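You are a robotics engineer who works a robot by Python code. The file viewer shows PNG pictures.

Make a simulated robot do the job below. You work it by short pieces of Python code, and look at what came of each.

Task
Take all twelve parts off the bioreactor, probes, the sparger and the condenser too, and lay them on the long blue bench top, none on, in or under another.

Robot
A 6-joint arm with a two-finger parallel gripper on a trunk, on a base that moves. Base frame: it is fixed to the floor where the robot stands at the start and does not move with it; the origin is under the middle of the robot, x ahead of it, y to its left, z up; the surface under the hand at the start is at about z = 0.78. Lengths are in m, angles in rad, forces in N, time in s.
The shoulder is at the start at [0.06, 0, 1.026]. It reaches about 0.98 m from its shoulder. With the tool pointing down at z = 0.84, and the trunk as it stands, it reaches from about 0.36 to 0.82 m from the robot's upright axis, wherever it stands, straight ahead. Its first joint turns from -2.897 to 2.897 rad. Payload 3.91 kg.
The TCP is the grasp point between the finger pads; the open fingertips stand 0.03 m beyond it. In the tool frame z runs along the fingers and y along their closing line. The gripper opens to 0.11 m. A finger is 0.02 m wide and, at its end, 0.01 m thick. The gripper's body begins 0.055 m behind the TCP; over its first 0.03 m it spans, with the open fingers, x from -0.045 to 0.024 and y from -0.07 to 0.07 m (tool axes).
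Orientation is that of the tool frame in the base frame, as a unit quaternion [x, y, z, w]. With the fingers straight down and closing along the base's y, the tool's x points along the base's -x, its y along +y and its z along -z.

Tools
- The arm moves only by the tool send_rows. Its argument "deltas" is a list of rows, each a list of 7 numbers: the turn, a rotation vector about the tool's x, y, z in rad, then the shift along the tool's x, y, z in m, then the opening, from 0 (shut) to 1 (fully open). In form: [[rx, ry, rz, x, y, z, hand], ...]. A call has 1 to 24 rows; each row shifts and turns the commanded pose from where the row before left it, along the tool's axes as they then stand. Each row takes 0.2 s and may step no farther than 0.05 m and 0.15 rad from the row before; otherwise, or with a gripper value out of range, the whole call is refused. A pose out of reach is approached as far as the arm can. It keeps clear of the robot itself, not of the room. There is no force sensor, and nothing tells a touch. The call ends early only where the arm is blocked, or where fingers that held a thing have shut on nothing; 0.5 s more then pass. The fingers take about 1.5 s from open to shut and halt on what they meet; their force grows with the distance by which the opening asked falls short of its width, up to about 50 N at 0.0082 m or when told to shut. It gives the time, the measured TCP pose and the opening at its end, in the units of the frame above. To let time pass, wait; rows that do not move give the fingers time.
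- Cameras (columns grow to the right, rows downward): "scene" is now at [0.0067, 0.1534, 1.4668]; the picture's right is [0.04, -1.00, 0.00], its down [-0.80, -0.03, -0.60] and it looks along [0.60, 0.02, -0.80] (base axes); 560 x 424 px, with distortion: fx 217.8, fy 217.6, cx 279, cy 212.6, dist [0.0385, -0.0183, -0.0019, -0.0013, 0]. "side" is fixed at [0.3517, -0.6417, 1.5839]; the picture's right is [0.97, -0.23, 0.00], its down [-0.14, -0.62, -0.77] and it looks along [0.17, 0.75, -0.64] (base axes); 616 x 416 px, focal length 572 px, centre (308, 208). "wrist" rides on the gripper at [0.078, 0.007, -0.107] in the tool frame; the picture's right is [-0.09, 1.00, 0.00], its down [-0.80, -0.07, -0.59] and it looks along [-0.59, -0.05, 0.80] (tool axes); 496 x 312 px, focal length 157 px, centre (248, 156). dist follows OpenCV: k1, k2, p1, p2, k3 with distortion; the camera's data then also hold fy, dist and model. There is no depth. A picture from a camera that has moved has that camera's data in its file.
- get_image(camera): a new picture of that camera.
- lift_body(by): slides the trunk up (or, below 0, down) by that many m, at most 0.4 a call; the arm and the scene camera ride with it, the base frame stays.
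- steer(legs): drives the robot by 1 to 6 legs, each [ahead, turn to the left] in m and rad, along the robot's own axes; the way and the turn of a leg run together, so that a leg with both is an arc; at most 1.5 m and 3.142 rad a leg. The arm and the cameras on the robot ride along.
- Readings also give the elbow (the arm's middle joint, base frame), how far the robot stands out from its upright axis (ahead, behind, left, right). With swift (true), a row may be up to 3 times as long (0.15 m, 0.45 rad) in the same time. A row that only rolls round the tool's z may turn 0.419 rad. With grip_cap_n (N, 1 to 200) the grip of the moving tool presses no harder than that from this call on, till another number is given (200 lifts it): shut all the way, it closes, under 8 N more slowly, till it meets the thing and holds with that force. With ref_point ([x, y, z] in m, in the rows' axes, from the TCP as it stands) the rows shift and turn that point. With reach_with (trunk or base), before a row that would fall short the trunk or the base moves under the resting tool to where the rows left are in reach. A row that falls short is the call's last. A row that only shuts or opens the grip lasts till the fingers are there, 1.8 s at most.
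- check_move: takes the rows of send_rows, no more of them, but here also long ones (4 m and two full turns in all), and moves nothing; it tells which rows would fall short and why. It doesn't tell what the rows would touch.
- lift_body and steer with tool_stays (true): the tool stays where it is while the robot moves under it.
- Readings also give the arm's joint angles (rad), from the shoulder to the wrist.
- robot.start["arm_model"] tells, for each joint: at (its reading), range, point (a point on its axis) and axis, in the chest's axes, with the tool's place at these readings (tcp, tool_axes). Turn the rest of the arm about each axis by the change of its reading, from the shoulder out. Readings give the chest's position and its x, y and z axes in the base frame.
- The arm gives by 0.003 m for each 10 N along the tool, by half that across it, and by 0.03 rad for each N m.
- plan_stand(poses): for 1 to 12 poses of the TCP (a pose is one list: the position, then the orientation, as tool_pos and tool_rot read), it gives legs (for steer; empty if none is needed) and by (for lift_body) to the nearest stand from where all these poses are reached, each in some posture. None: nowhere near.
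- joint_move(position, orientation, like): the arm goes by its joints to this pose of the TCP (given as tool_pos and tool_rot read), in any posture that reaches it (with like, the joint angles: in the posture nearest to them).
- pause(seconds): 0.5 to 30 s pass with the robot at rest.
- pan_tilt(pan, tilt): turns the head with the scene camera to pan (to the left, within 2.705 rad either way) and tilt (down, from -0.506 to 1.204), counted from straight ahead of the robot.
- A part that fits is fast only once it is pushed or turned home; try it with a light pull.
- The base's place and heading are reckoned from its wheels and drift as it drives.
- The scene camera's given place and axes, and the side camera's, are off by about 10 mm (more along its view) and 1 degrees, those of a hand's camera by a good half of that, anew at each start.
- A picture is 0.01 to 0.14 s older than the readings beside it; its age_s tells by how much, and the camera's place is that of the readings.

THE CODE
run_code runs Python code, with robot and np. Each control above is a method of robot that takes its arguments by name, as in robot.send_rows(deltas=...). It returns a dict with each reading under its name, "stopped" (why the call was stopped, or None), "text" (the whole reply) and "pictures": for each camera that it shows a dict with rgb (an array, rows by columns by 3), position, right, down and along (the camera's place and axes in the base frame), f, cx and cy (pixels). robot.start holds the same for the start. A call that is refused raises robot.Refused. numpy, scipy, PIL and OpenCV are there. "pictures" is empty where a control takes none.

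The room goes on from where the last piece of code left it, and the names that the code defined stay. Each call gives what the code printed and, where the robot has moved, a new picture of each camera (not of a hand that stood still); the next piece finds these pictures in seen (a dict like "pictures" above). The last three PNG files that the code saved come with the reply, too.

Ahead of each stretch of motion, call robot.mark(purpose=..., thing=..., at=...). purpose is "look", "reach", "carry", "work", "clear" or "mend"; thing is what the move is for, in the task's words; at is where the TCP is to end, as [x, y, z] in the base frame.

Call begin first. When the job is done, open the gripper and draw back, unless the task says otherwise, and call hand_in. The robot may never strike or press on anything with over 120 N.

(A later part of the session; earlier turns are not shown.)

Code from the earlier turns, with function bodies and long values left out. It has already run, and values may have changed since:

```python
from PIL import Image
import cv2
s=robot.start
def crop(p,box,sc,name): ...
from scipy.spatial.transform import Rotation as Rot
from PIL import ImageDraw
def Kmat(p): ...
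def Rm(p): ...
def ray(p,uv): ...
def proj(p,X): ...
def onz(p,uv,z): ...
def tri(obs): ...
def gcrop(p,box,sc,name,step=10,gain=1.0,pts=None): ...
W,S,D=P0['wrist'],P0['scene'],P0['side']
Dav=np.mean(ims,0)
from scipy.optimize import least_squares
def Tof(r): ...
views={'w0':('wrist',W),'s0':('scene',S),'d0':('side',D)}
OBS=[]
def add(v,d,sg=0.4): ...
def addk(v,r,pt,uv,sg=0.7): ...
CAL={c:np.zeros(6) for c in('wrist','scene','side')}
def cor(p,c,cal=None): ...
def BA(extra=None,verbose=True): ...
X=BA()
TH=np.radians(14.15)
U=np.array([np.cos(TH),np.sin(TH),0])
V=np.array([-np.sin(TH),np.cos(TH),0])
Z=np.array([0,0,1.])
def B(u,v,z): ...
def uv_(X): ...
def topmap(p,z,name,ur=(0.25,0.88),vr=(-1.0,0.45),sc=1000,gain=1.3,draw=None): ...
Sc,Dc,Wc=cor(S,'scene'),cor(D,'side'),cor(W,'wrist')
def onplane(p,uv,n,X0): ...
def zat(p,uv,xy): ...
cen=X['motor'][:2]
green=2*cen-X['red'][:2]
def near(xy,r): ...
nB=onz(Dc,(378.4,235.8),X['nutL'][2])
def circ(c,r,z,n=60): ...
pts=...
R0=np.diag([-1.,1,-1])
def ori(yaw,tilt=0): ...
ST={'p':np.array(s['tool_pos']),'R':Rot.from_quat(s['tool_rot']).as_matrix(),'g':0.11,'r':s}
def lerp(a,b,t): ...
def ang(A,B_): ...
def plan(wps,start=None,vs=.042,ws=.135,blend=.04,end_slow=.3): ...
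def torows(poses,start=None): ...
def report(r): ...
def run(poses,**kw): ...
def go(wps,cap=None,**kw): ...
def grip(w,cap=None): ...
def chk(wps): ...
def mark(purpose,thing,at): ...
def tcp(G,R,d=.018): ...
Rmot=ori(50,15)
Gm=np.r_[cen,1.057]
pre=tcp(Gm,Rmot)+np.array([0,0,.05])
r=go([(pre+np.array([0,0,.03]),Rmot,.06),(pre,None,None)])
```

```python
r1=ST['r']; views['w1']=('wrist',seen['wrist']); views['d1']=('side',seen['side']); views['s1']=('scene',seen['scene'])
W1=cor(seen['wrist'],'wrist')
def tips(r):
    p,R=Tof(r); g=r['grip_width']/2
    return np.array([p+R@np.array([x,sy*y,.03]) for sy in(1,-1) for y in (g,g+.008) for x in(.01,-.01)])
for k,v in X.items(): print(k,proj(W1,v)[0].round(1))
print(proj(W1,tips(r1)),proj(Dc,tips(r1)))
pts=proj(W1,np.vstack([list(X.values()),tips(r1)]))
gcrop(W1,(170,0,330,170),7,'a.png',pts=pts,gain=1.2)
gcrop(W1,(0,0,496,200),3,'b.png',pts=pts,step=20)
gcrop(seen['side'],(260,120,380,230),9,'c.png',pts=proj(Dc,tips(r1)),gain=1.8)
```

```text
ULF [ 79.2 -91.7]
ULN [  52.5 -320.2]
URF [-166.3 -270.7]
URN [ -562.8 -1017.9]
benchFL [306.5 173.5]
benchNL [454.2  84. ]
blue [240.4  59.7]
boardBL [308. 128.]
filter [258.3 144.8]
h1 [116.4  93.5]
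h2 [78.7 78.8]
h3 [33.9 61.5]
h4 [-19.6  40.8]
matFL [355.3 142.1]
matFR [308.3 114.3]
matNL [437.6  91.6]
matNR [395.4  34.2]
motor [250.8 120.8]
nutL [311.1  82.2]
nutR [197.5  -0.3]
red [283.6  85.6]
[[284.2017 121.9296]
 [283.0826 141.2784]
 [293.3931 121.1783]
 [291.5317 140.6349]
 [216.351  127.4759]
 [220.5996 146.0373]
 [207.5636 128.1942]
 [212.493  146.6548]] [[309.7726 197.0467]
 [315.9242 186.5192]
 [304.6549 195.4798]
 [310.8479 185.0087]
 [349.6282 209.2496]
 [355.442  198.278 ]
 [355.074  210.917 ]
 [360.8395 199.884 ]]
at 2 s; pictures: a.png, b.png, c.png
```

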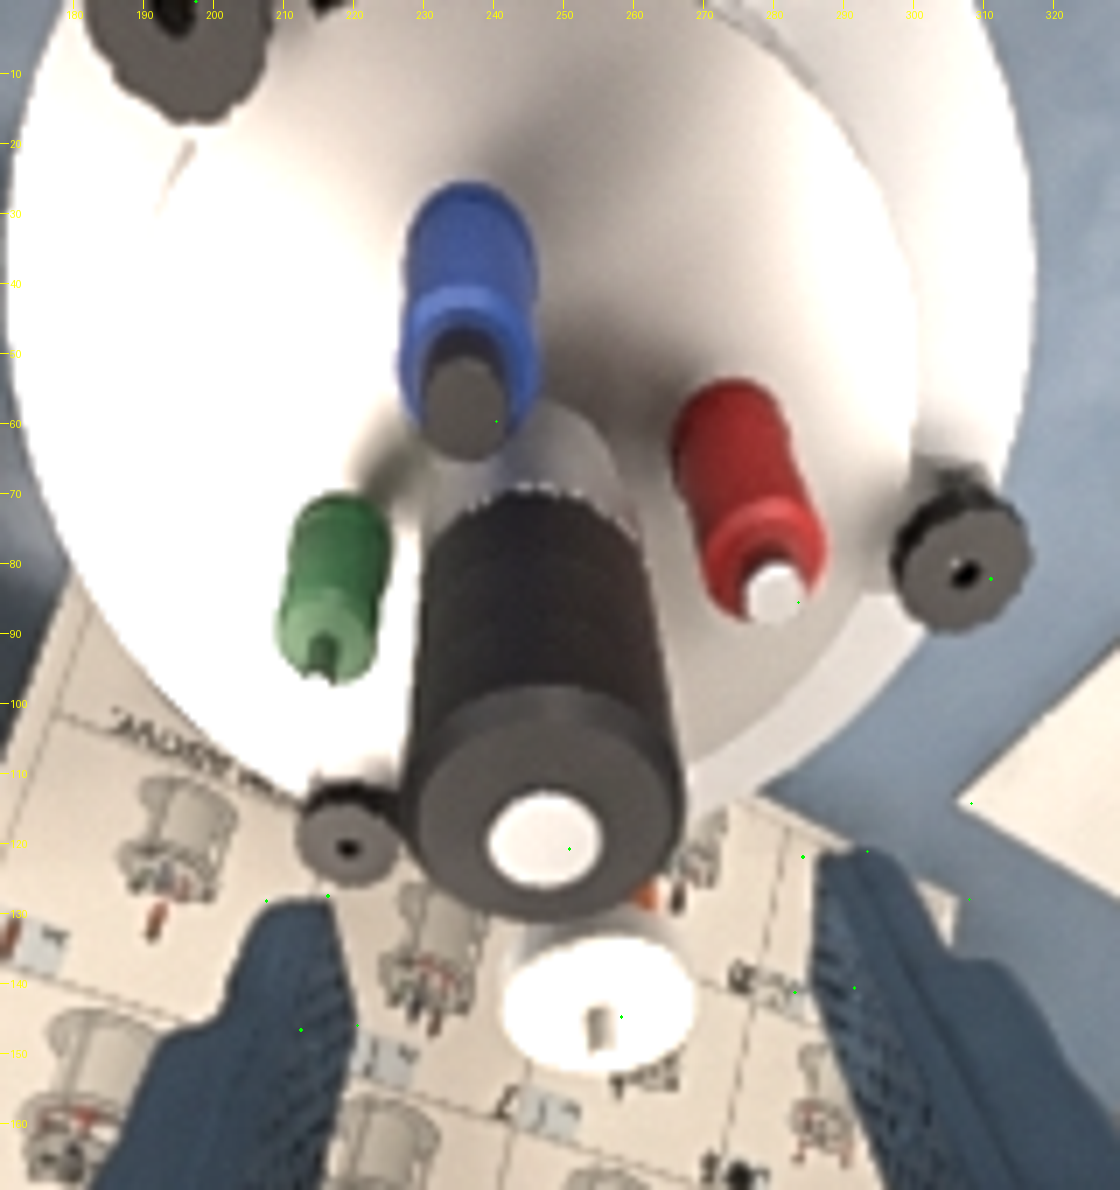

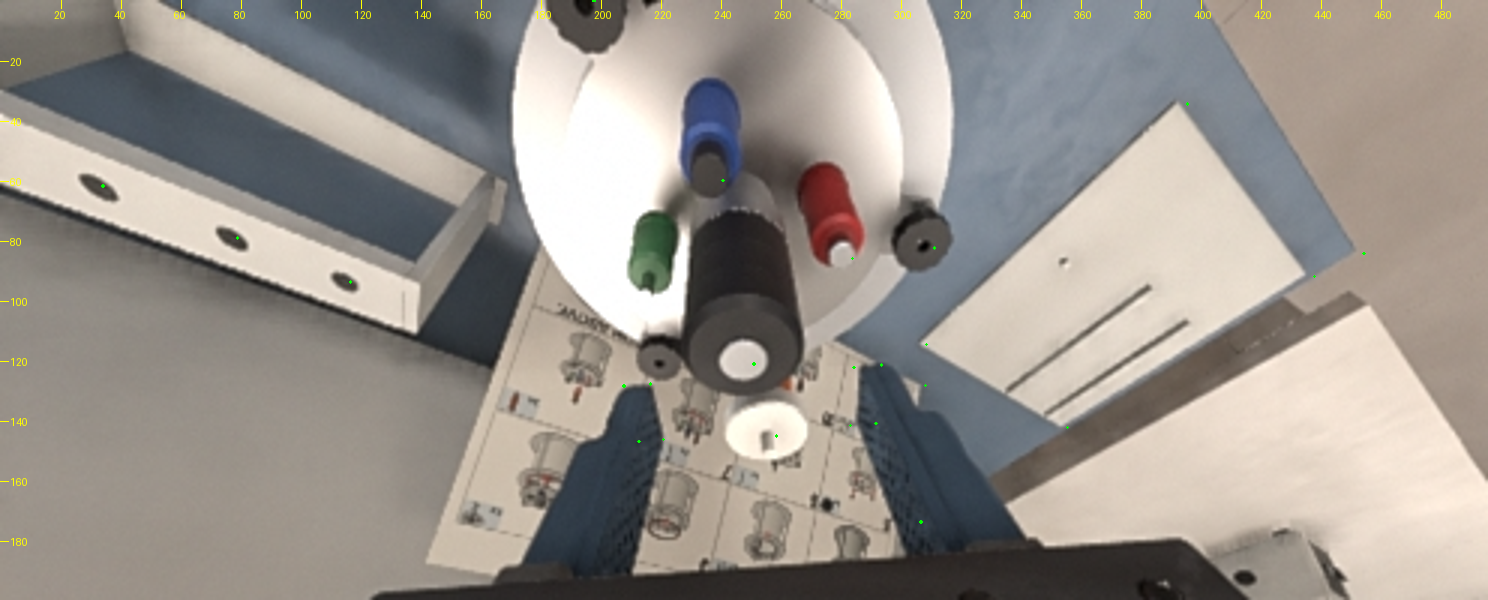

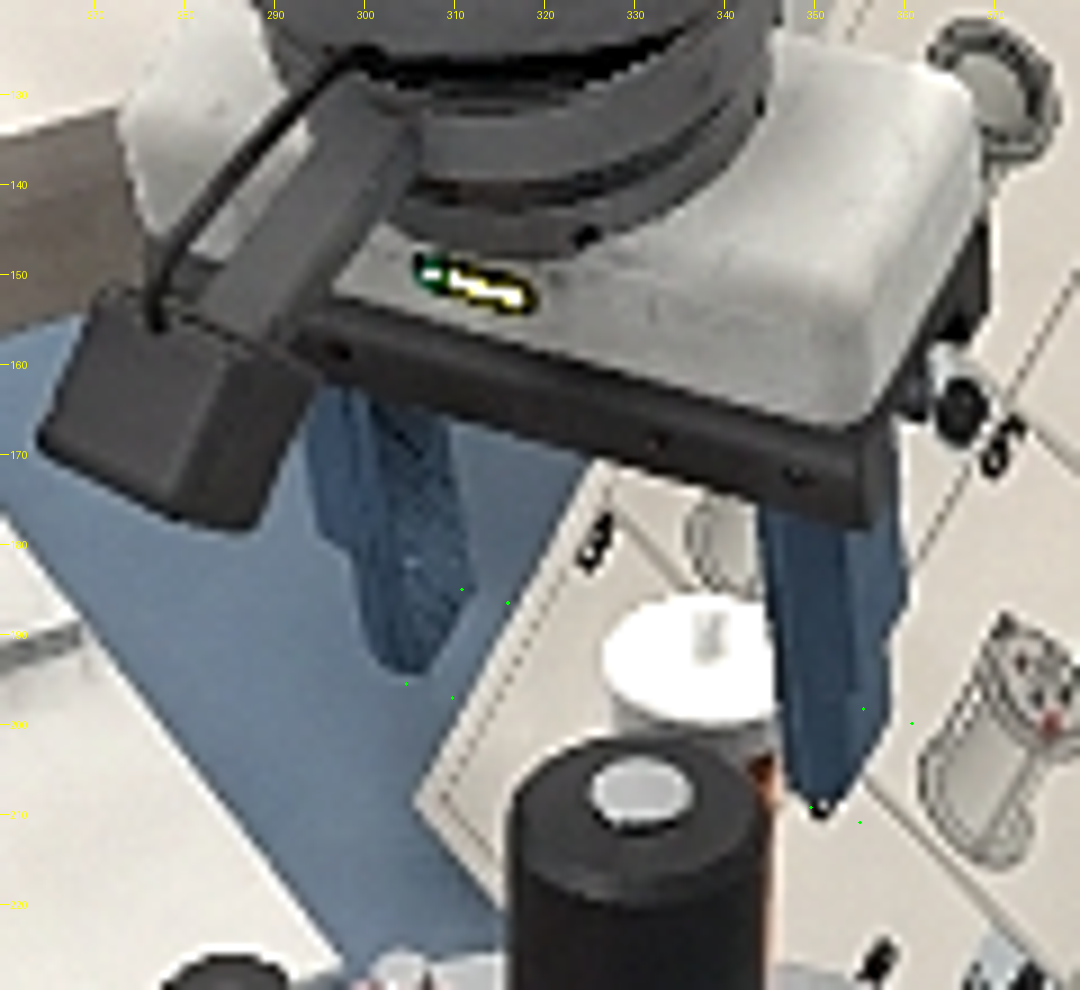

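```python
add('w1',dict(motor=(247.3,119.5),blue=(236.1,58),red=(280.2,84.2),nutL=(307.4,81.7),nutB=(219.2,120.7),filter=(255.1,143.3),matFR=(306,114),matNR=(392,33.3),matNL=(434.3,90.5),matFL=(352.5,141.8),benchNL=(451.2,83.2),h1=(114.5,93.3),h2=(77,79),h3=(32.5,62),boardBL=(306.6,127.8)),.5)
add('d0',dict(nutB=(378.4,235.8)))
add('w1',dict(nutR=(194.6,1.5)),1.)
POSE={'0':s,'1':r1}   # view suffix -> reading
TO=[] # tool-fixed observations
def addt(v,d,sg=.5):
    for k,uv in d.items(): TO.append((v,k,np.array(uv,float),sg))
addt('w0',{'led':(287.3,290),'sc1':(386.7,198),'sc2':(326.5,202),'sc3':(186.5,210),'sc4':(133.5,213.3)},1.5)
addt('s0',{'led':(382.5,79),'sc1':(352.3,94.6),'sc2':(365,95),'sc3':(396,95.5),'sc4':(409,95.8)})
addt('d1',{'led':(307.3,150),'sc1':(297.3,158.3),'sc3':(332.3,168.6),'sc4':(348,172.5)})
# tips: (x sign, y sign, fraction of thickness)
addt('w0',{(1,1,0):(315,119.2),(-1,1,0):(311.7,140.8),(1,-1,0):(189.5,130.3),(-1,-1,0):(195.7,147.3)},.7)
addt('w1',{(1,1,0):(286.5,121.7),(-1,1,0):(285.2,140.5),(1,-1,0):(216.5,127.7),(-1,-1,0):(220.6,145.5),(1,1,1):(295,121),(1,-1,1):(208,128.5)},.7)
addt('s0',{(1,1,.5):(330,139.8),(1,-1,.5):(390.8,141.3)},.7)
addt('d0',{(1,-1,1):(226.2,151.3),(-1,-1,1):(243.4,149.6)},1)
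addt('d1',{(1,1,0):(306.7,194.7),(-1,1,0):(312.5,184.7),(1,-1,0):(347,208),(-1,-1,1):(358.3,199)},1)
TP={'led':np.array([.024,.013,-.095]),'sc1':np.array([.024,.052,-.062]),'sc2':np.array([.024,.028,-.062]),'sc3':np.array([.024,-.028,-.062]),'sc4':np.array([.024,-.052,-.062])}
FG=np.array([.01,0,.007,.03])
def fproj(p,pos,R,Xs):
    c=(Xs-pos)@R; x=c[:,0]/c[:,2]; y=c[:,1]/c[:,2]
    if 'dist' in p:
        k1,k2,p1,p2,k3=p['dist']; r2=x*x+y*y; f=1+k1*r2+k2*r2*r2
        x,y=x*f+2*p1*x*y+p2*(r2+2*x*x),y*f+p1*(r2+2*y*y)+2*p2*x*y
    return np.c_[x*p['f']+p['cx'],y*p.get('fy',p['f'])+p['cy']]
def BA2(extra=None,show=None):
    global FG,DP
    names=sorted({o[1] for o in OBS}); names=[n for n in names if sum(o[1]==n for o in OBS)>1]
    X0=np.array([tri([(cor(views[o[0]][1],views[o[0]][0]),o[2]) for o in OBS if o[1]==n])[0] for n in names])
    cams=['wrist','scene','side']; tn=list(TP); pn=list(POSE); RM={v:Rm(p) for v,(c,p) in views.items()}; TT={k:Tof(r) for k,r in POSE.items()}
    i1=18;i2=i1+3*len(names);i3=i2+3*len(tn);i4=i3+4
    def res(x,det=False):
        cal=dict(zip(cams,x[:18].reshape(3,6))); X=dict(zip(names,x[i1:i2].reshape(-1,3))); T=dict(zip(tn,x[i2:i3].reshape(-1,3))); fg=x[i3:i4]; dp=dict(zip(pn,x[i4:].reshape(-1,6)))
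        r=[];lab=[]
        for v,(c,p) in views.items():
            k=v[1:]; tp,tR=TT[k]; dR=Rot.from_rotvec(dp[k][3:]).as_matrix()
            pos=p['position']+RM[v]@cal[c][:3]; R=RM[v]@Rot.from_rotvec(cal[c][3:]).as_matrix()
            if c=='wrist': pos=tp+dp[k][:3]+dR@(pos-tp); R=dR@R
            L=[(X[o[1]],o[2],o[3],o[1]) for o in OBS if o[0]==v and o[1] in X]
            for o in TO:
                if o[0]!=v: continue
                q=T[o[1]] if isinstance(o[1],str) else np.array([o[1][0]*fg[0],o[1][1]*(POSE[k]['grip_width']/2+fg[1]+o[1][2]*fg[2]),fg[3]])
                L.append((tp+dp[k][:3]+dR@tR@q,o[2],o[3],o[1]))
            if not L: continue
            e=fproj(p,pos,R,np.array([l[0] for l in L]))-np.array([l[1] for l in L])
            r.append((e/np.array([l[2] for l in L])[:,None]).ravel())
            if det: lab+=[(v,l[3],np.round(ee,1)) for l,ee in zip(L,e)]
        for c in cams: r.append(cal[c]/((.6 if c=='wrist' else 1)*np.array([.007,.007,.012,.012,.012,.012])))
        for k in pn: r.append(dp[k]/np.array([.0006]*3+[.002]*3))
        r.append((fg-[.01,0,.007,.03])/[.001,.001,.002,.002])
        r.append([(T['sc1'][1]+T['sc4'][1])/.0007,(T['sc2'][1]+T['sc3'][1])/.0007])
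        for grp in (('matFR','matNR','matNL','matFL'),('h1','h2','h3','h4'),('ULF','ULN','URF','URN'),('nutL','nutR','nutB')):
            zs=[X[n][2] for n in grp]; r.append((np.array(zs)-np.mean(zs))/.0004)
        r.append([(X['benchNL'][2]-X['benchFL'][2])/.001,(X['benchNL'][2]-.78)/.01,(X['matFR'][2]-X['benchNL'][2]-.004)/.002])
        if extra: r.append(extra(X))
        if det: return cal,X,T,fg,dp,lab
        return np.concatenate(r)
    x0=np.concatenate([np.concatenate([CAL[c] for c in cams]),X0.ravel(),np.ravel([TP[k] for k in tn]),FG,np.zeros(6*len(pn))])
    so=least_squares(res,x0,loss='soft_l1',f_scale=2,x_scale=.01)
    cal,X,T,FG,DP,lab=res(so.x,True); CAL.update(cal); TP.update(T)
    sd=np.sqrt(np.diag(np.linalg.inv(so.jac.T@so.jac)))
    print('cost',so.cost,len(so.fun)); print(cal); print(T,FG,DP)
    for i,n in enumerate(names):
        if show is None or n in show: print(n,X[n],sd[18+3*i:21+3*i],uv_(X[n])[:2])
    print([l for l in lab if np.abs(l[2]).max()>1])
    return X
X=BA2()
```

```text
cost 93.93046934087172 264
{'wrist': array([-0.003 , -0.0016,  0.0101, -0.0113,  0.0067,  0.0036]), 'scene': array([ 0.0012,  0.008 , -0.0151,  0.0053,  0.02  , -0.0053]), 'side': array([-0.0034, -0.004 , -0.0113, -0.0005, -0.0037,  0.0066])}
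{'led': array([ 0.0249,  0.0063, -0.0875]), 'sc1': array([ 0.0242,  0.0446, -0.0634]), 'sc2': array([ 0.0237,  0.0247, -0.0636]), 'sc3': array([ 0.0249, -0.0246, -0.0645]), 'sc4': array([ 0.0239, -0.0451, -0.0641])} [0.0099 0.0012 0.0081 0.0303] {'0': array([ 0.0001, -0.0003, -0.0002,  0.0001, -0.0014,  0.    ]), '1': array([ 0.    ,  0.0003,  0.0002,  0.0007,  0.0017, -0.0002])}
ULF [ 0.5345 -0.2337  0.9378] [0.0014 0.0015 0.0025] [ 0.4612 -0.3573]
ULN [ 0.4575 -0.2523  0.9379] [0.0013 0.0015 0.0025] [ 0.3819 -0.3565]
URF [ 0.5626 -0.3402  0.9379] [0.0022 0.0023 0.0025] [ 0.4623 -0.4674]
URN [ 0.4858 -0.3598  0.9379] [0.002  0.0023 0.0025] [ 0.3831 -0.4676]
benchFL [0.7186 0.6025 0.7785] [0.0036 0.0045 0.0034] [0.844  0.4086]
benchNL [0.1846 0.4657 0.7788] [0.0025 0.0032 0.0033] [0.2929 0.4065]
blue [ 0.4968 -0.0749  1.0327] [0.0009 0.0008 0.0021] [ 0.4634 -0.1941]
boardBL [0.5586 0.3109 0.784 ] [0.0018 0.0027 0.0035] [0.6176 0.1649]
filter [ 0.5381 -0.0065  1.0738] [0.0009 0.001  0.002 ] [ 0.5202 -0.1379]
h1 [ 0.7154 -0.167   0.9377] [0.002  0.0014 0.0025] [ 0.6529 -0.3368]
h2 [ 0.7277 -0.2157  0.9377] [0.0021 0.0016 0.0025] [ 0.6529 -0.387 ]
h3 [ 0.74   -0.2644  0.9376] [0.0023 0.0018 0.0025] [ 0.653  -0.4373]
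h4 [ 0.7522 -0.3131  0.9376] [0.0025 0.002  0.0025] [ 0.6529 -0.4875]
matFL [0.4632 0.5167 0.7839] [0.0021 0.0034 0.0031] [0.5754 0.3878]
matFR [0.5292 0.2561 0.784 ] [0.0016 0.0021 0.0031] [0.5758 0.119 ]
matNL [0.2228 0.4553 0.784 ] [0.0024 0.0031 0.0031] [0.3273 0.387 ]
matNR [0.2885 0.1958 0.784 ] [0.0016 0.0017 0.0031] [0.3276 0.1193]
motor [ 0.5177 -0.0406  1.0766] [0.0009 0.0008 0.0019] [ 0.492  -0.1659]
nutB [ 0.6034 -0.0192  0.9848] [0.0014 0.0013 0.0022] [ 0.5804 -0.1661]
nutL [0.4618 0.0277 0.9848] [0.0008 0.001  0.0021] [ 0.4546 -0.086 ]
nutR [ 0.5011 -0.1274  0.9847] [0.001  0.001  0.0022] [ 0.4547 -0.246 ]
red [ 0.4829 -0.0208  1.0289] [0.0008 0.0009 0.0021] [ 0.4632 -0.1382]
[('w0', 'sc1', array([-1.2, -1.2])), ('w0', (-1, 1, 0), array([ 0.6, -2.1])), ('w1', 'nutR', array([-0.4, -1.1])), ('d1', 'sc1', array([-13.4,  -3. ]))]
at 2 s; pictures: none, as the robot has not moved
```

```python
TO[:]=[(v,('sc2' if (v,k)==('d1','sc1') else k),uv,sg) for v,k,uv,sg in TO]
X=BA2(show=['motor','benchNL','filter','red','blue','nutL','nutR','nutB'])
Sc,Dc=cor(S,'scene'),cor(D,'side'); cen=X['motor'][:2]
Gm=np.r_[cen,X['motor'][2]-.023]
mark('reach','motor',tcp(Gm,Rmot))
go([(tcp(Gm,Rmot),None,.056)],vs=.025)
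grip(0,cap=25)
```

```text
cost 32.060498704799784 264
{'wrist': array([-0.0031, -0.0015,  0.0094, -0.0114,  0.0069,  0.0037]), 'scene': array([ 0.0004,  0.0085, -0.0164,  0.0056,  0.0206, -0.0053]), 'side': array([-0.0022, -0.0033, -0.0113,  0.0002, -0.005 ,  0.0069])}
{'led': array([ 0.0252,  0.0062, -0.0881]), 'sc1': array([ 0.0235,  0.0455, -0.0638]), 'sc2': array([ 0.0236,  0.0249, -0.0639]), 'sc3': array([ 0.0248, -0.0249, -0.0647]), 'sc4': array([ 0.0239, -0.0457, -0.0642])} [0.0099 0.0014 0.0082 0.0304] {'0': array([ 0.0001, -0.0003, -0.0002, -0.0001, -0.0011,  0.0001]), '1': array([-0.    ,  0.0003,  0.0002,  0.0008,  0.0013, -0.0004])}
benchNL [0.1839 0.4664 0.7788] [0.0025 0.0032 0.0033] [0.2924 0.4073]
blue [ 0.4967 -0.0751  1.0326] [0.0009 0.0008 0.0021] [ 0.4633 -0.1943]
filter [ 0.5382 -0.0065  1.0737] [0.0009 0.001  0.002 ] [ 0.5203 -0.1379]
motor [ 0.5177 -0.0407  1.0765] [0.0009 0.0008 0.0019] [ 0.4921 -0.166 ]
nutB [ 0.6034 -0.0193  0.9848] [0.0014 0.0013 0.0022] [ 0.5804 -0.1662]
nutL [0.4617 0.0277 0.9848] [0.0008 0.001  0.0021] [ 0.4544 -0.086 ]
nutR [ 0.5011 -0.1276  0.9847] [0.001  0.001  0.0022] [ 0.4547 -0.2463]
red [ 0.4828 -0.0209  1.0289] [0.0008 0.0009 0.0021] [ 0.4631 -0.1383]
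[('w0', (-1, 1, 0), array([ 0.5, -2.2]))]
t 3.8 pos [ 0.5173 -0.0447  1.0706] err mm [ 2.6 -0.4 -0.3] rot err [-0.001  0.     0.002] grip 0.0571 stopped None q [0.201, 0.133, 0.0, 1.95, 0.283, 0.953, -1.227] chest z 1.0254
t 5.2 pos [ 0.5182 -0.0438  1.0726] err mm [3.5 0.5 1.7] rot err [-0.003  0.006  0.002] grip 0.0413 stopped None q [0.199, 0.133, 0.0, 1.946, 0.281, 0.958, -1.222] chest z 1.0254
at 5 s; pictures: scene, wrist, side
```

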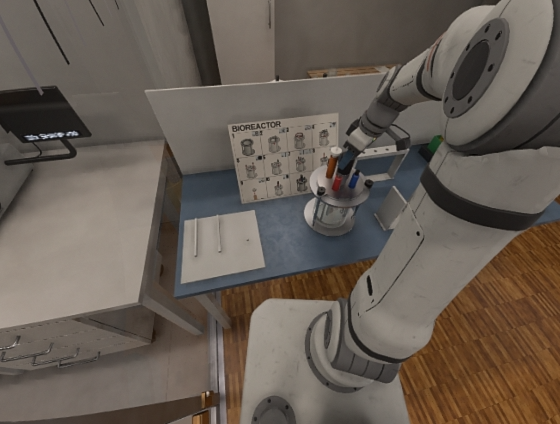

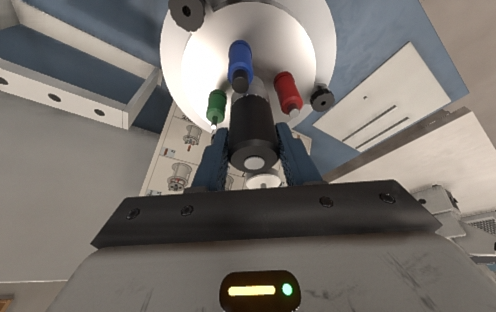

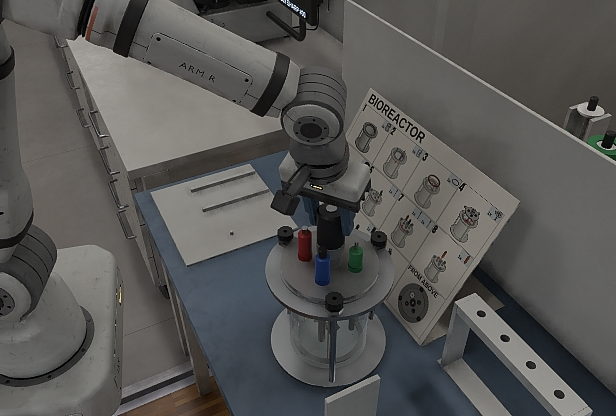

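```python
def run(poses,**kw):
    n=int(np.ceil(len(poses)/24)); k=int(np.ceil(len(poses)/n))
    for i in range(0,len(poses),k):
        ch=poses[i:i+k]; r=robot.send_rows(deltas=torows(ch),**kw)
        ST.update(p=ch[-1][0],R=ch[-1][1],g=ch[-1][2],r=r); report(r)
        ST['p'],ST['R']=Tof(r)
        if r['stopped']:
            print(r['text']); raise RuntimeError('stopped')
    return r
ST['p'],ST['R']=Tof(ST['r'])
def img(c): return robot.get_image(camera=c)['pictures'][c]
def pair(a,b,box,sc,name,gain=1.5):
    ims=[Image.fromarray(np.clip(x['rgb']*gain,0,255).astype(np.uint8)).crop(box) for x in(a,b)]
    ims=[i.resize((i.width*sc,i.height*sc),Image.BICUBIC) for i in ims]
    Image.fromarray(np.hstack([np.array(i) for i in ims])).save(name)
before=dict(seen); grasp_m=(ST['p'].copy(),ST['R'].copy())
mark('work','motor',ST['p']+[0,0,.01])
go([(ST['p']+[0,0,.01],None,None)],vs=.006)
pair(before['side'],img('side'),(260,180,400,395),5,'a.png')
pair(before['wrist'],img('wrist'),(160,0,345,200),4,'b.png',1.1)
```

```text
t 6.3 pos [ 0.5164 -0.0443  1.0795] err mm [-1.8 -0.5 -3.1] rot err [ 0.005 -0.002  0.001] grip 0.0413 stopped None q [0.199, 0.122, 0.0, 1.937, 0.279, 0.976, -1.22] chest z 1.0254
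at 6 s; pictures: scene, wrist, side, a.png, b.png
```

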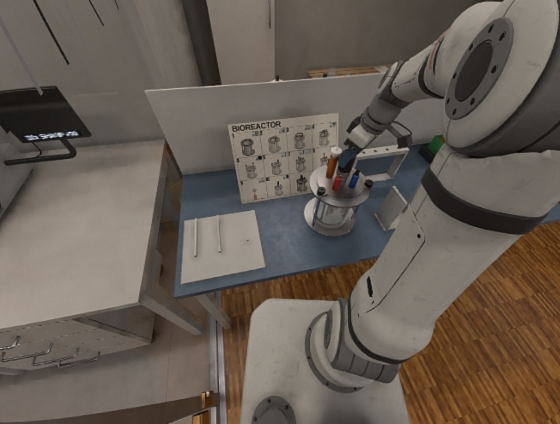

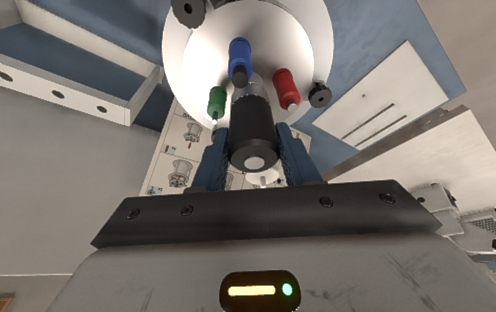

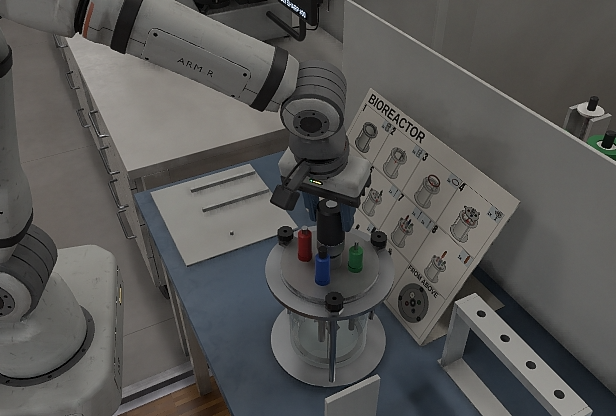

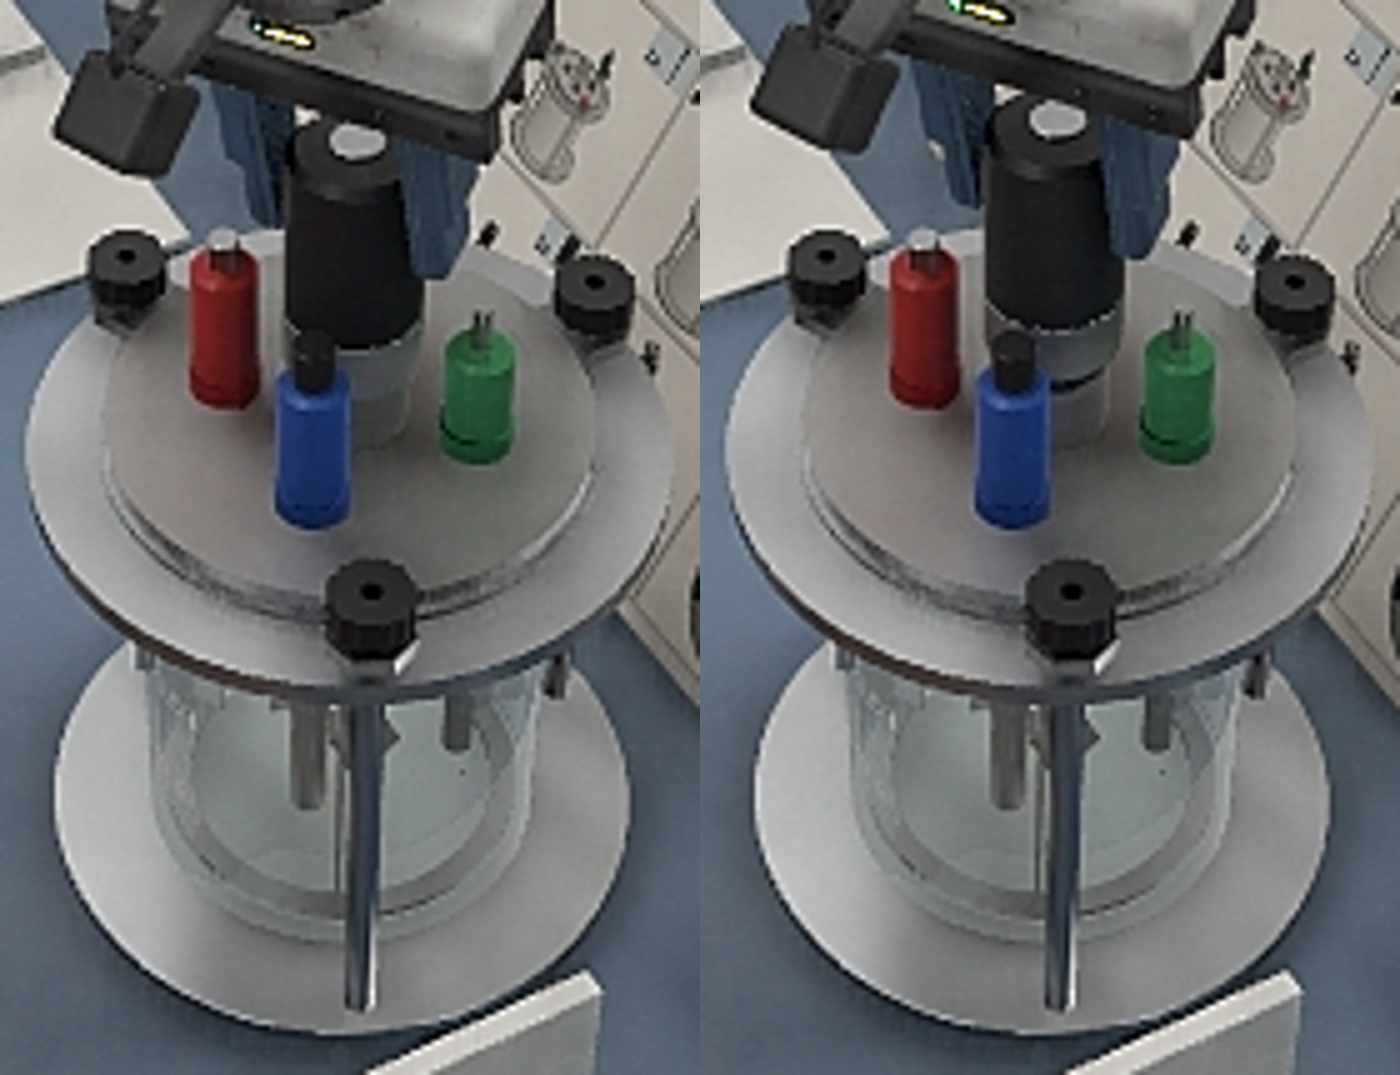

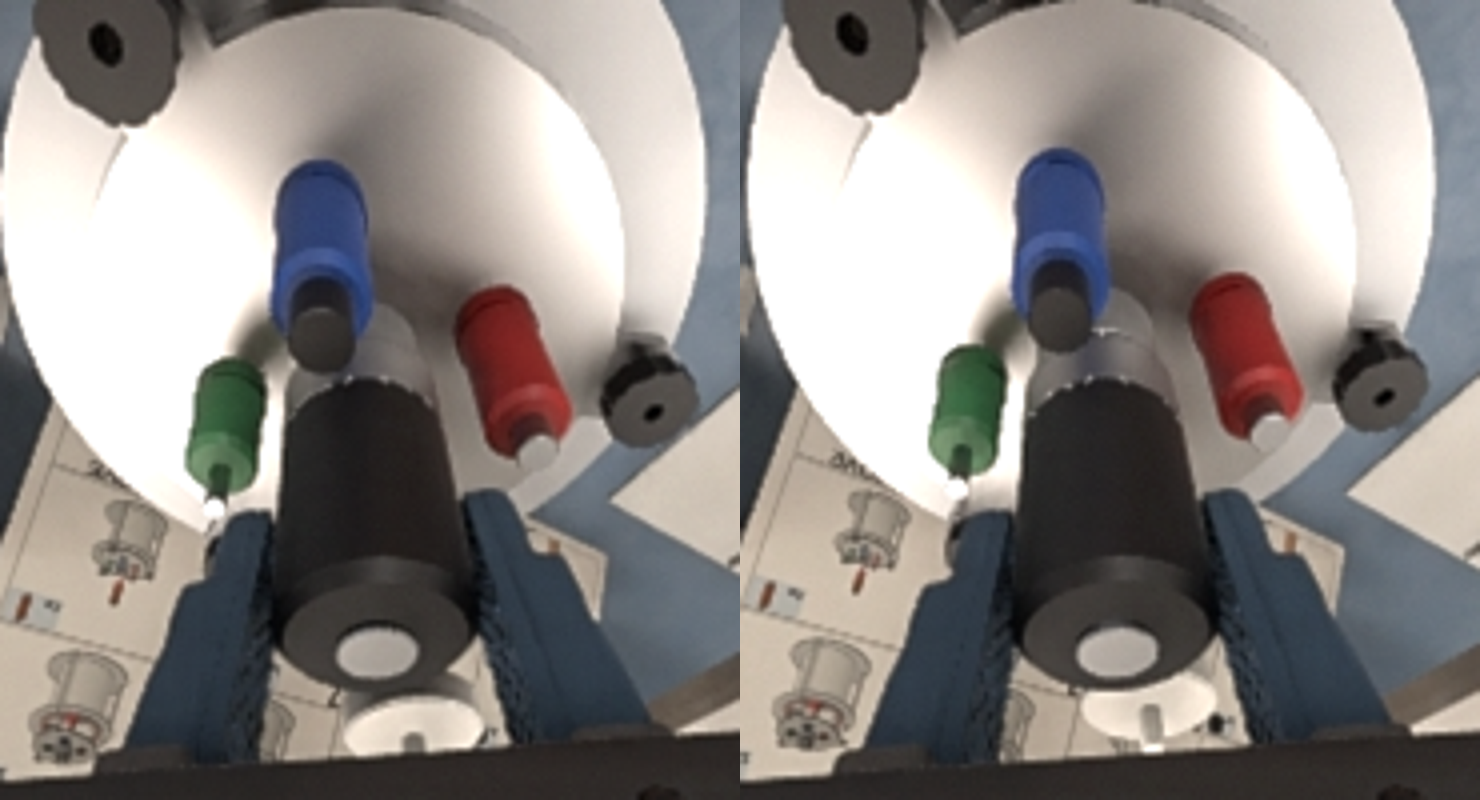

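```python
AM=s['arm_model']
def FK(q,chest=np.array([0,0,1.0254])):
    p=np.array(AM['tcp']); R=np.array(AM['tool_axes']).T
    for i in range(6,-1,-1):
        ax=np.array(AM['axis'][i])
        if not ax.any(): continue
        M=Rot.from_rotvec(ax/np.linalg.norm(ax)*(q[i]-AM['at'][i])).as_matrix(); o=np.array(AM['point'][i]); p=o+M@(p-o); R=M@R
    return p+chest,R
for q,m,c in [([0.016,-0.195,0,1.806,0,1.531,-0.016],[0.3895,-0.0041,1.2437],[0.3895,-0.0041,1.2437]),([0.197,0.075,0,1.864,0.26,1.087,-1.18],[0.5123,-0.0427,1.1239],pre),([0.201,0.133,0,1.95,0.283,0.953,-1.227],[0.5173,-0.0447,1.0706],tcp(Gm,Rmot)),([0.199,0.133,0,1.946,0.281,0.958,-1.222],[0.5182,-0.0438,1.0726],tcp(Gm,Rmot)),([0.199,0.122,0,1.937,0.279,0.976,-1.22],[0.5164,-0.0443,1.0795],tcp(Gm,Rmot)+[0,0,.01])]:
    f=FK(q)[0]; print('FK-meas',((f-m)*1e3).round(1),'FK-cmd',((f-c)*1e3).round(1))
mark('carry','motor',B(.345,-.26,.86))
r=go([(ST['p']+[0,0,.09],None,None)],vs=.03)
print(FK(r['joint angles'])[0]-(tcp(Gm,Rmot)+[0,0,.1]))
gcrop(img('side'),(270,130,400,310),7,'a.png',gain=1.6)
gcrop(img('scene'),(305,105,395,205),10,'b.png',gain=1.4)
```

```text
FK-meas [ 1.2 -1.2 -0.5] FK-cmd [ 1.2 -1.2 -0.5]
FK-meas [ 0.4 -0.   1.9] FK-cmd [ 1.4 -0.3  1.4]
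FK-meas [-0.8 -0.7  0. ] FK-cmd [ 1.8 -1.1 -0.2]
FK-meas [-1.3 -0.9 -0.7] FK-cmd [ 2.2 -0.4  1.1]
FK-meas [-0.6  0.1  0.3] FK-cmd [ 1.1  0.1 -1. ]
t 7.8 pos [ 0.5153 -0.0456  1.1706] err mm [-1.1 -1.3  1.1] rot err [ 0.001 -0.002 -0.   ] grip 0.0413 stopped None q [0.204, 0.063, 0.0, 1.758, 0.248, 1.208, -1.154] chest z 1.0254
[ 0.0006 -0.0019 -0.0014]
at 8 s; pictures: scene, wrist, side, a.png, b.png
```

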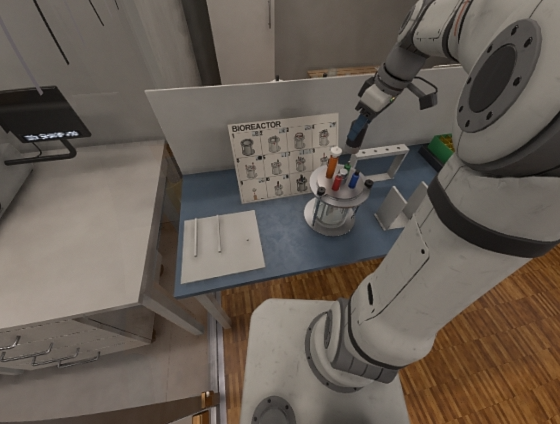

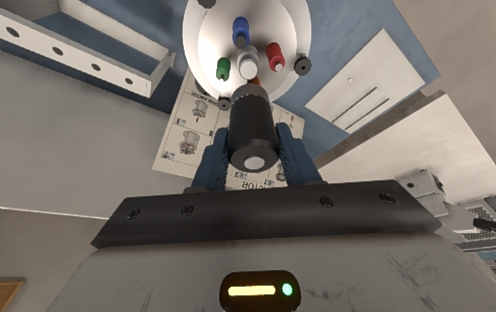

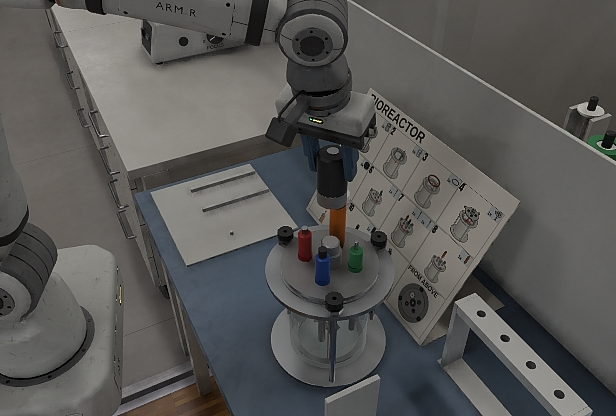

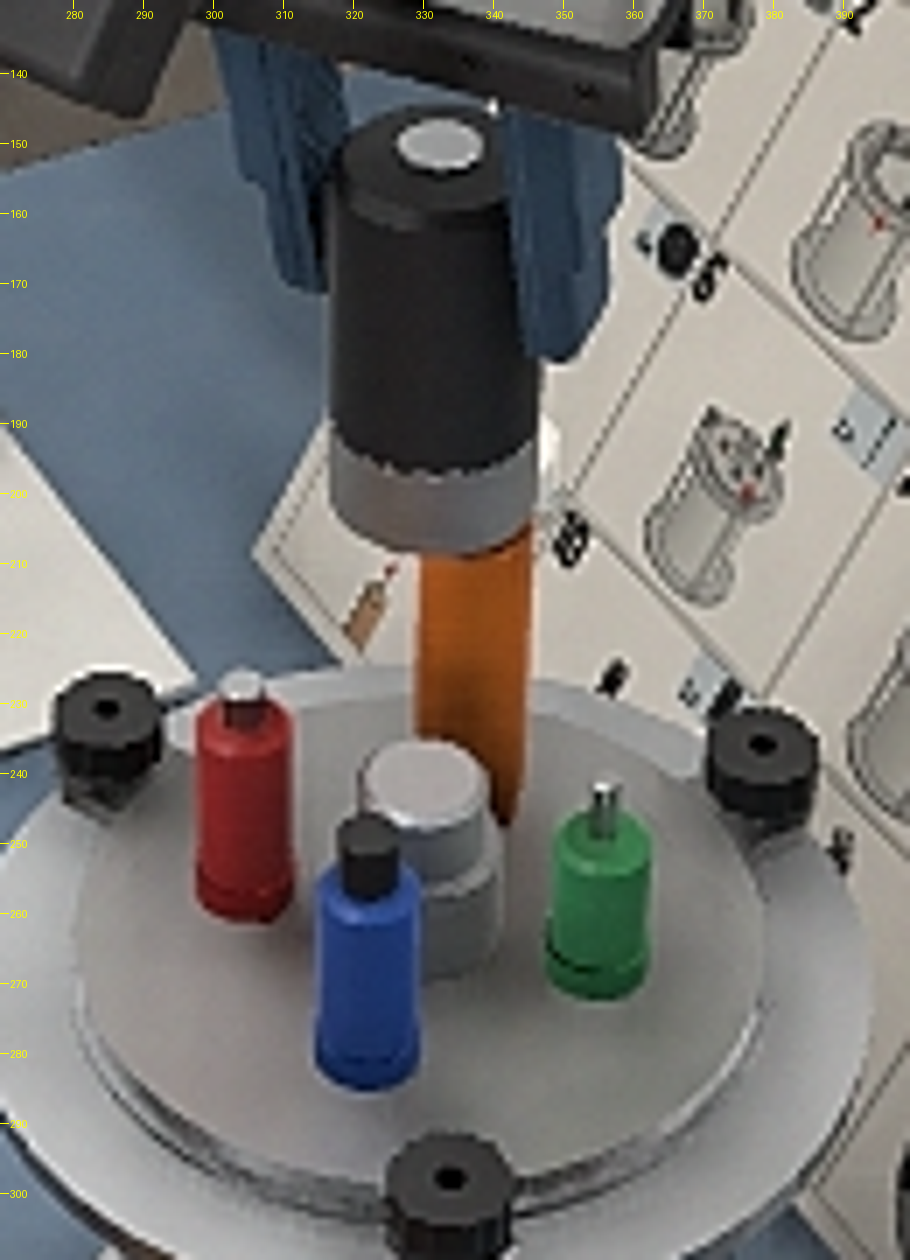

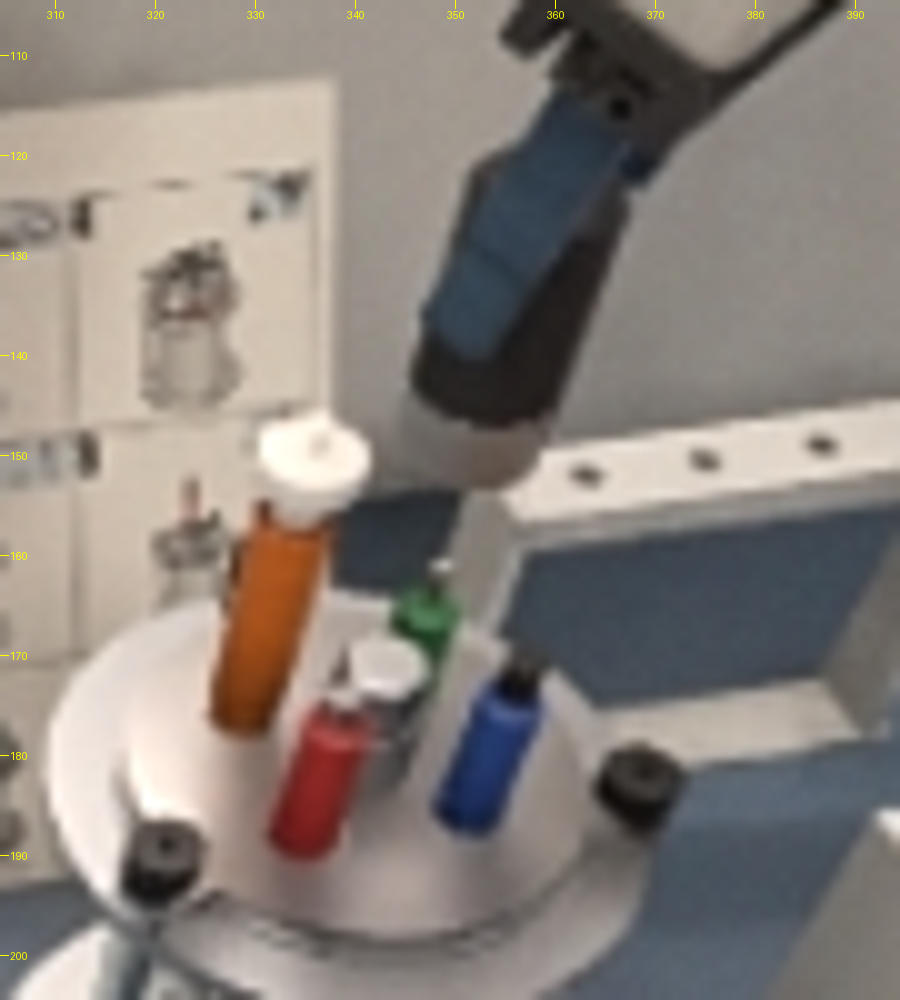

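```python
ERR=[]
def run(poses,k_f=0.0,**kw):
    n=int(np.ceil(len(poses)/24)); k=int(np.ceil(len(poses)/n))
    for i in range(0,len(poses),k):
        ch=poses[i:i+k]; r=robot.send_rows(deltas=torows(ch),**kw)
        ST.update(p=ch[-1][0],R=ch[-1][1],g=ch[-1][2],r=r); report(r)
        p,R=Tof(r); ERR.append(np.r_[p-ST['p'],Rot.from_matrix(R@ST['R'].T).as_rotvec()])
        if r['stopped']:
            print(r['text']); ST['p'],ST['R']=p,R; raise RuntimeError('stopped')
    return r
def resync(n=1):
    e=np.mean(ERR[-n:],0); ST['p']=ST['p']+e[:3]; ST['R']=Rot.from_rotvec(e[3:]).as_matrix()@ST['R']
ST['p']=tcp(Gm,Rmot)+[0.0015,-.0005,.1]; ST['R']=Rot.from_rotvec([0,0,.002]).as_matrix()@Rmot
zt=zat(Dc,(332.3,150),cen); zb=zat(Dc,(331.5,209),near(cen,.0215)); print(zt,zb)
print('boss top',zat(Dc,(330,241.5),cen),'shoulder',zat(Dc,(330,256.5),near(cen,.016)),'plate',zat(Dc,(330,269.5),near(cen,.016)))
hm=ST['p'][2]-zb[0]; print('tcp above bottom',hm)
ZB=0.780
Rpl=ori(10,15); Pm=tcp(B(.352,-.265,0),Rpl); Pm[2]=ZB+hm
mark('carry','motor',Pm)
up=Pm.copy(); up[2]=1.13
r=go([(B(.42,-.215,1.17),ori(30,15),None),(up,Rpl,None,.06),(Pm+[0,0,.012],None,None)])
gcrop(img('side'),(120,250,330,416),5,'a.png',gain=1.6)
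```

```text
(np.float64(1.1743540194784048), np.float64(0.0007458823298833141), np.float64(0.0013245957747668757)) (np.float64(1.0913794904259673), np.float64(0.0014172880946114557), np.float64(0.0013809800444102714))
boss top (np.float64(1.010437150604881), np.float64(0.00033372286990059833), np.float64(0.0015025591570698744)) shoulder (np.float64(0.9947563721991921), np.float64(0.0008115383509824141), np.float64(0.0015011554474495135)) plate (np.float64(0.9671695591034709), np.float64(0.0012515910918313809), np.float64(0.0015352407690117755))
tcp above bottom 0.07948109780987433
t 11.0 pos [ 0.4039 -0.1693  0.8698] err mm [ 2.4  2.4 -1.7] rot err [0.005 0.005 0.002] grip 0.0413 stopped None q [0.55, 0.321, 0.0, 2.417, 0.696, 0.274, -1.386] chest z 1.0254
at 11 s; pictures: scene, wrist, side, a.png
```

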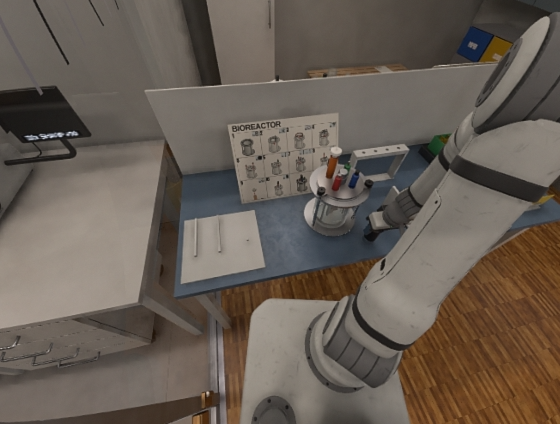

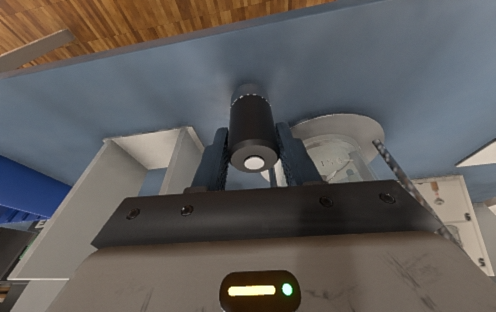

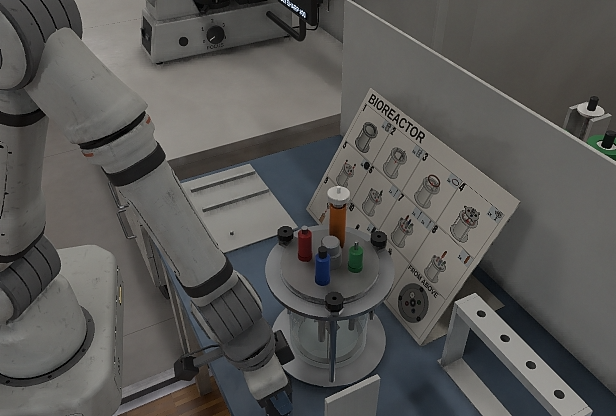

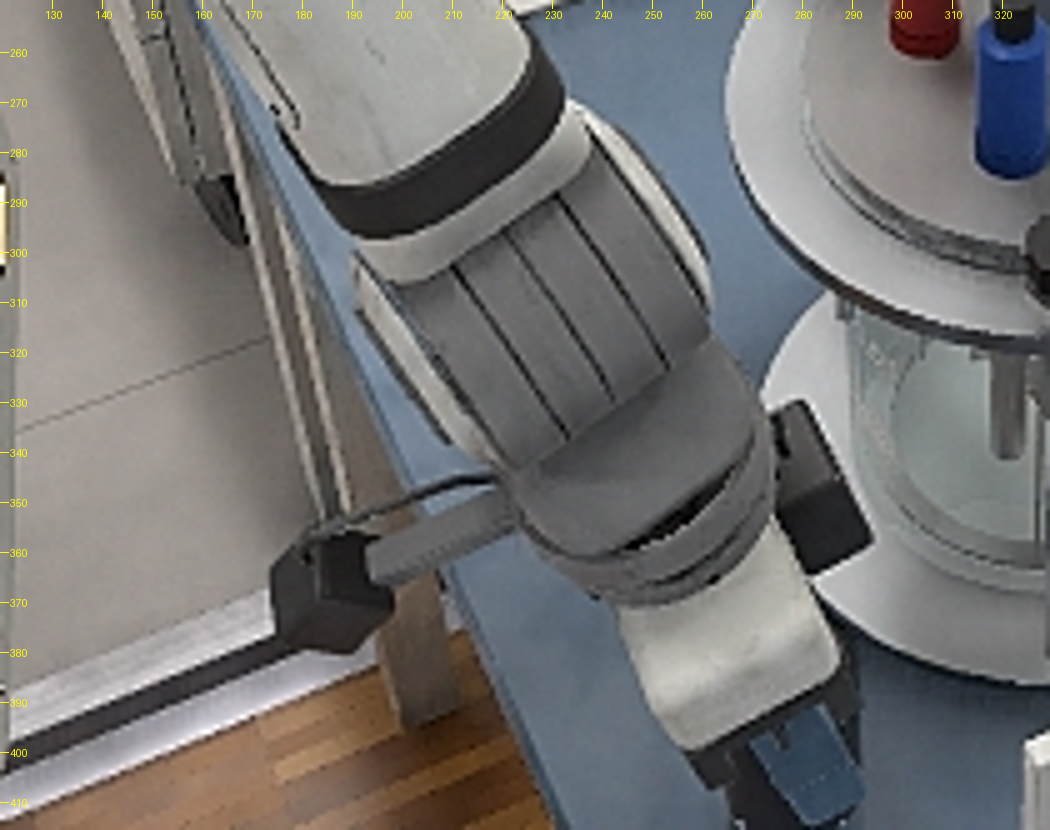

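```python
POSE['2']=ST['r']; views['w2']=('wrist',seen['wrist']); views['d2']=('side',seen['side']); views['s2']=('scene',seen['scene'])
W2=cor(seen['wrist'],'wrist')
for k in('matNR','matFR','boardBL','ULN','URN'): print(k,proj(W2,X[k])[0].round(1))
pts=proj(W2,np.vstack([list(X.values()),circ(cen,.1,.785)]))
gcrop(W2,(280,100,496,220),6,'a.png',pts=pts,gain=1.3)
gcrop(seen['side'],(315,178,365,255),13,'b.png',gain=1.3,step=5)
gcrop(seen['scene'],(345,195,420,255),13,'c.png',gain=1.8,step=5,pts=proj(Sc,tips(ST['r'])))
```

```text
matNR [736.1 -10.2]
matFR [453.8 167.5]
boardBL [460.8 175.7]
ULN [135.8 269.4]
URN [ 11.7 275.9]
at 11 s; pictures: a.png, b.png, c.png
```

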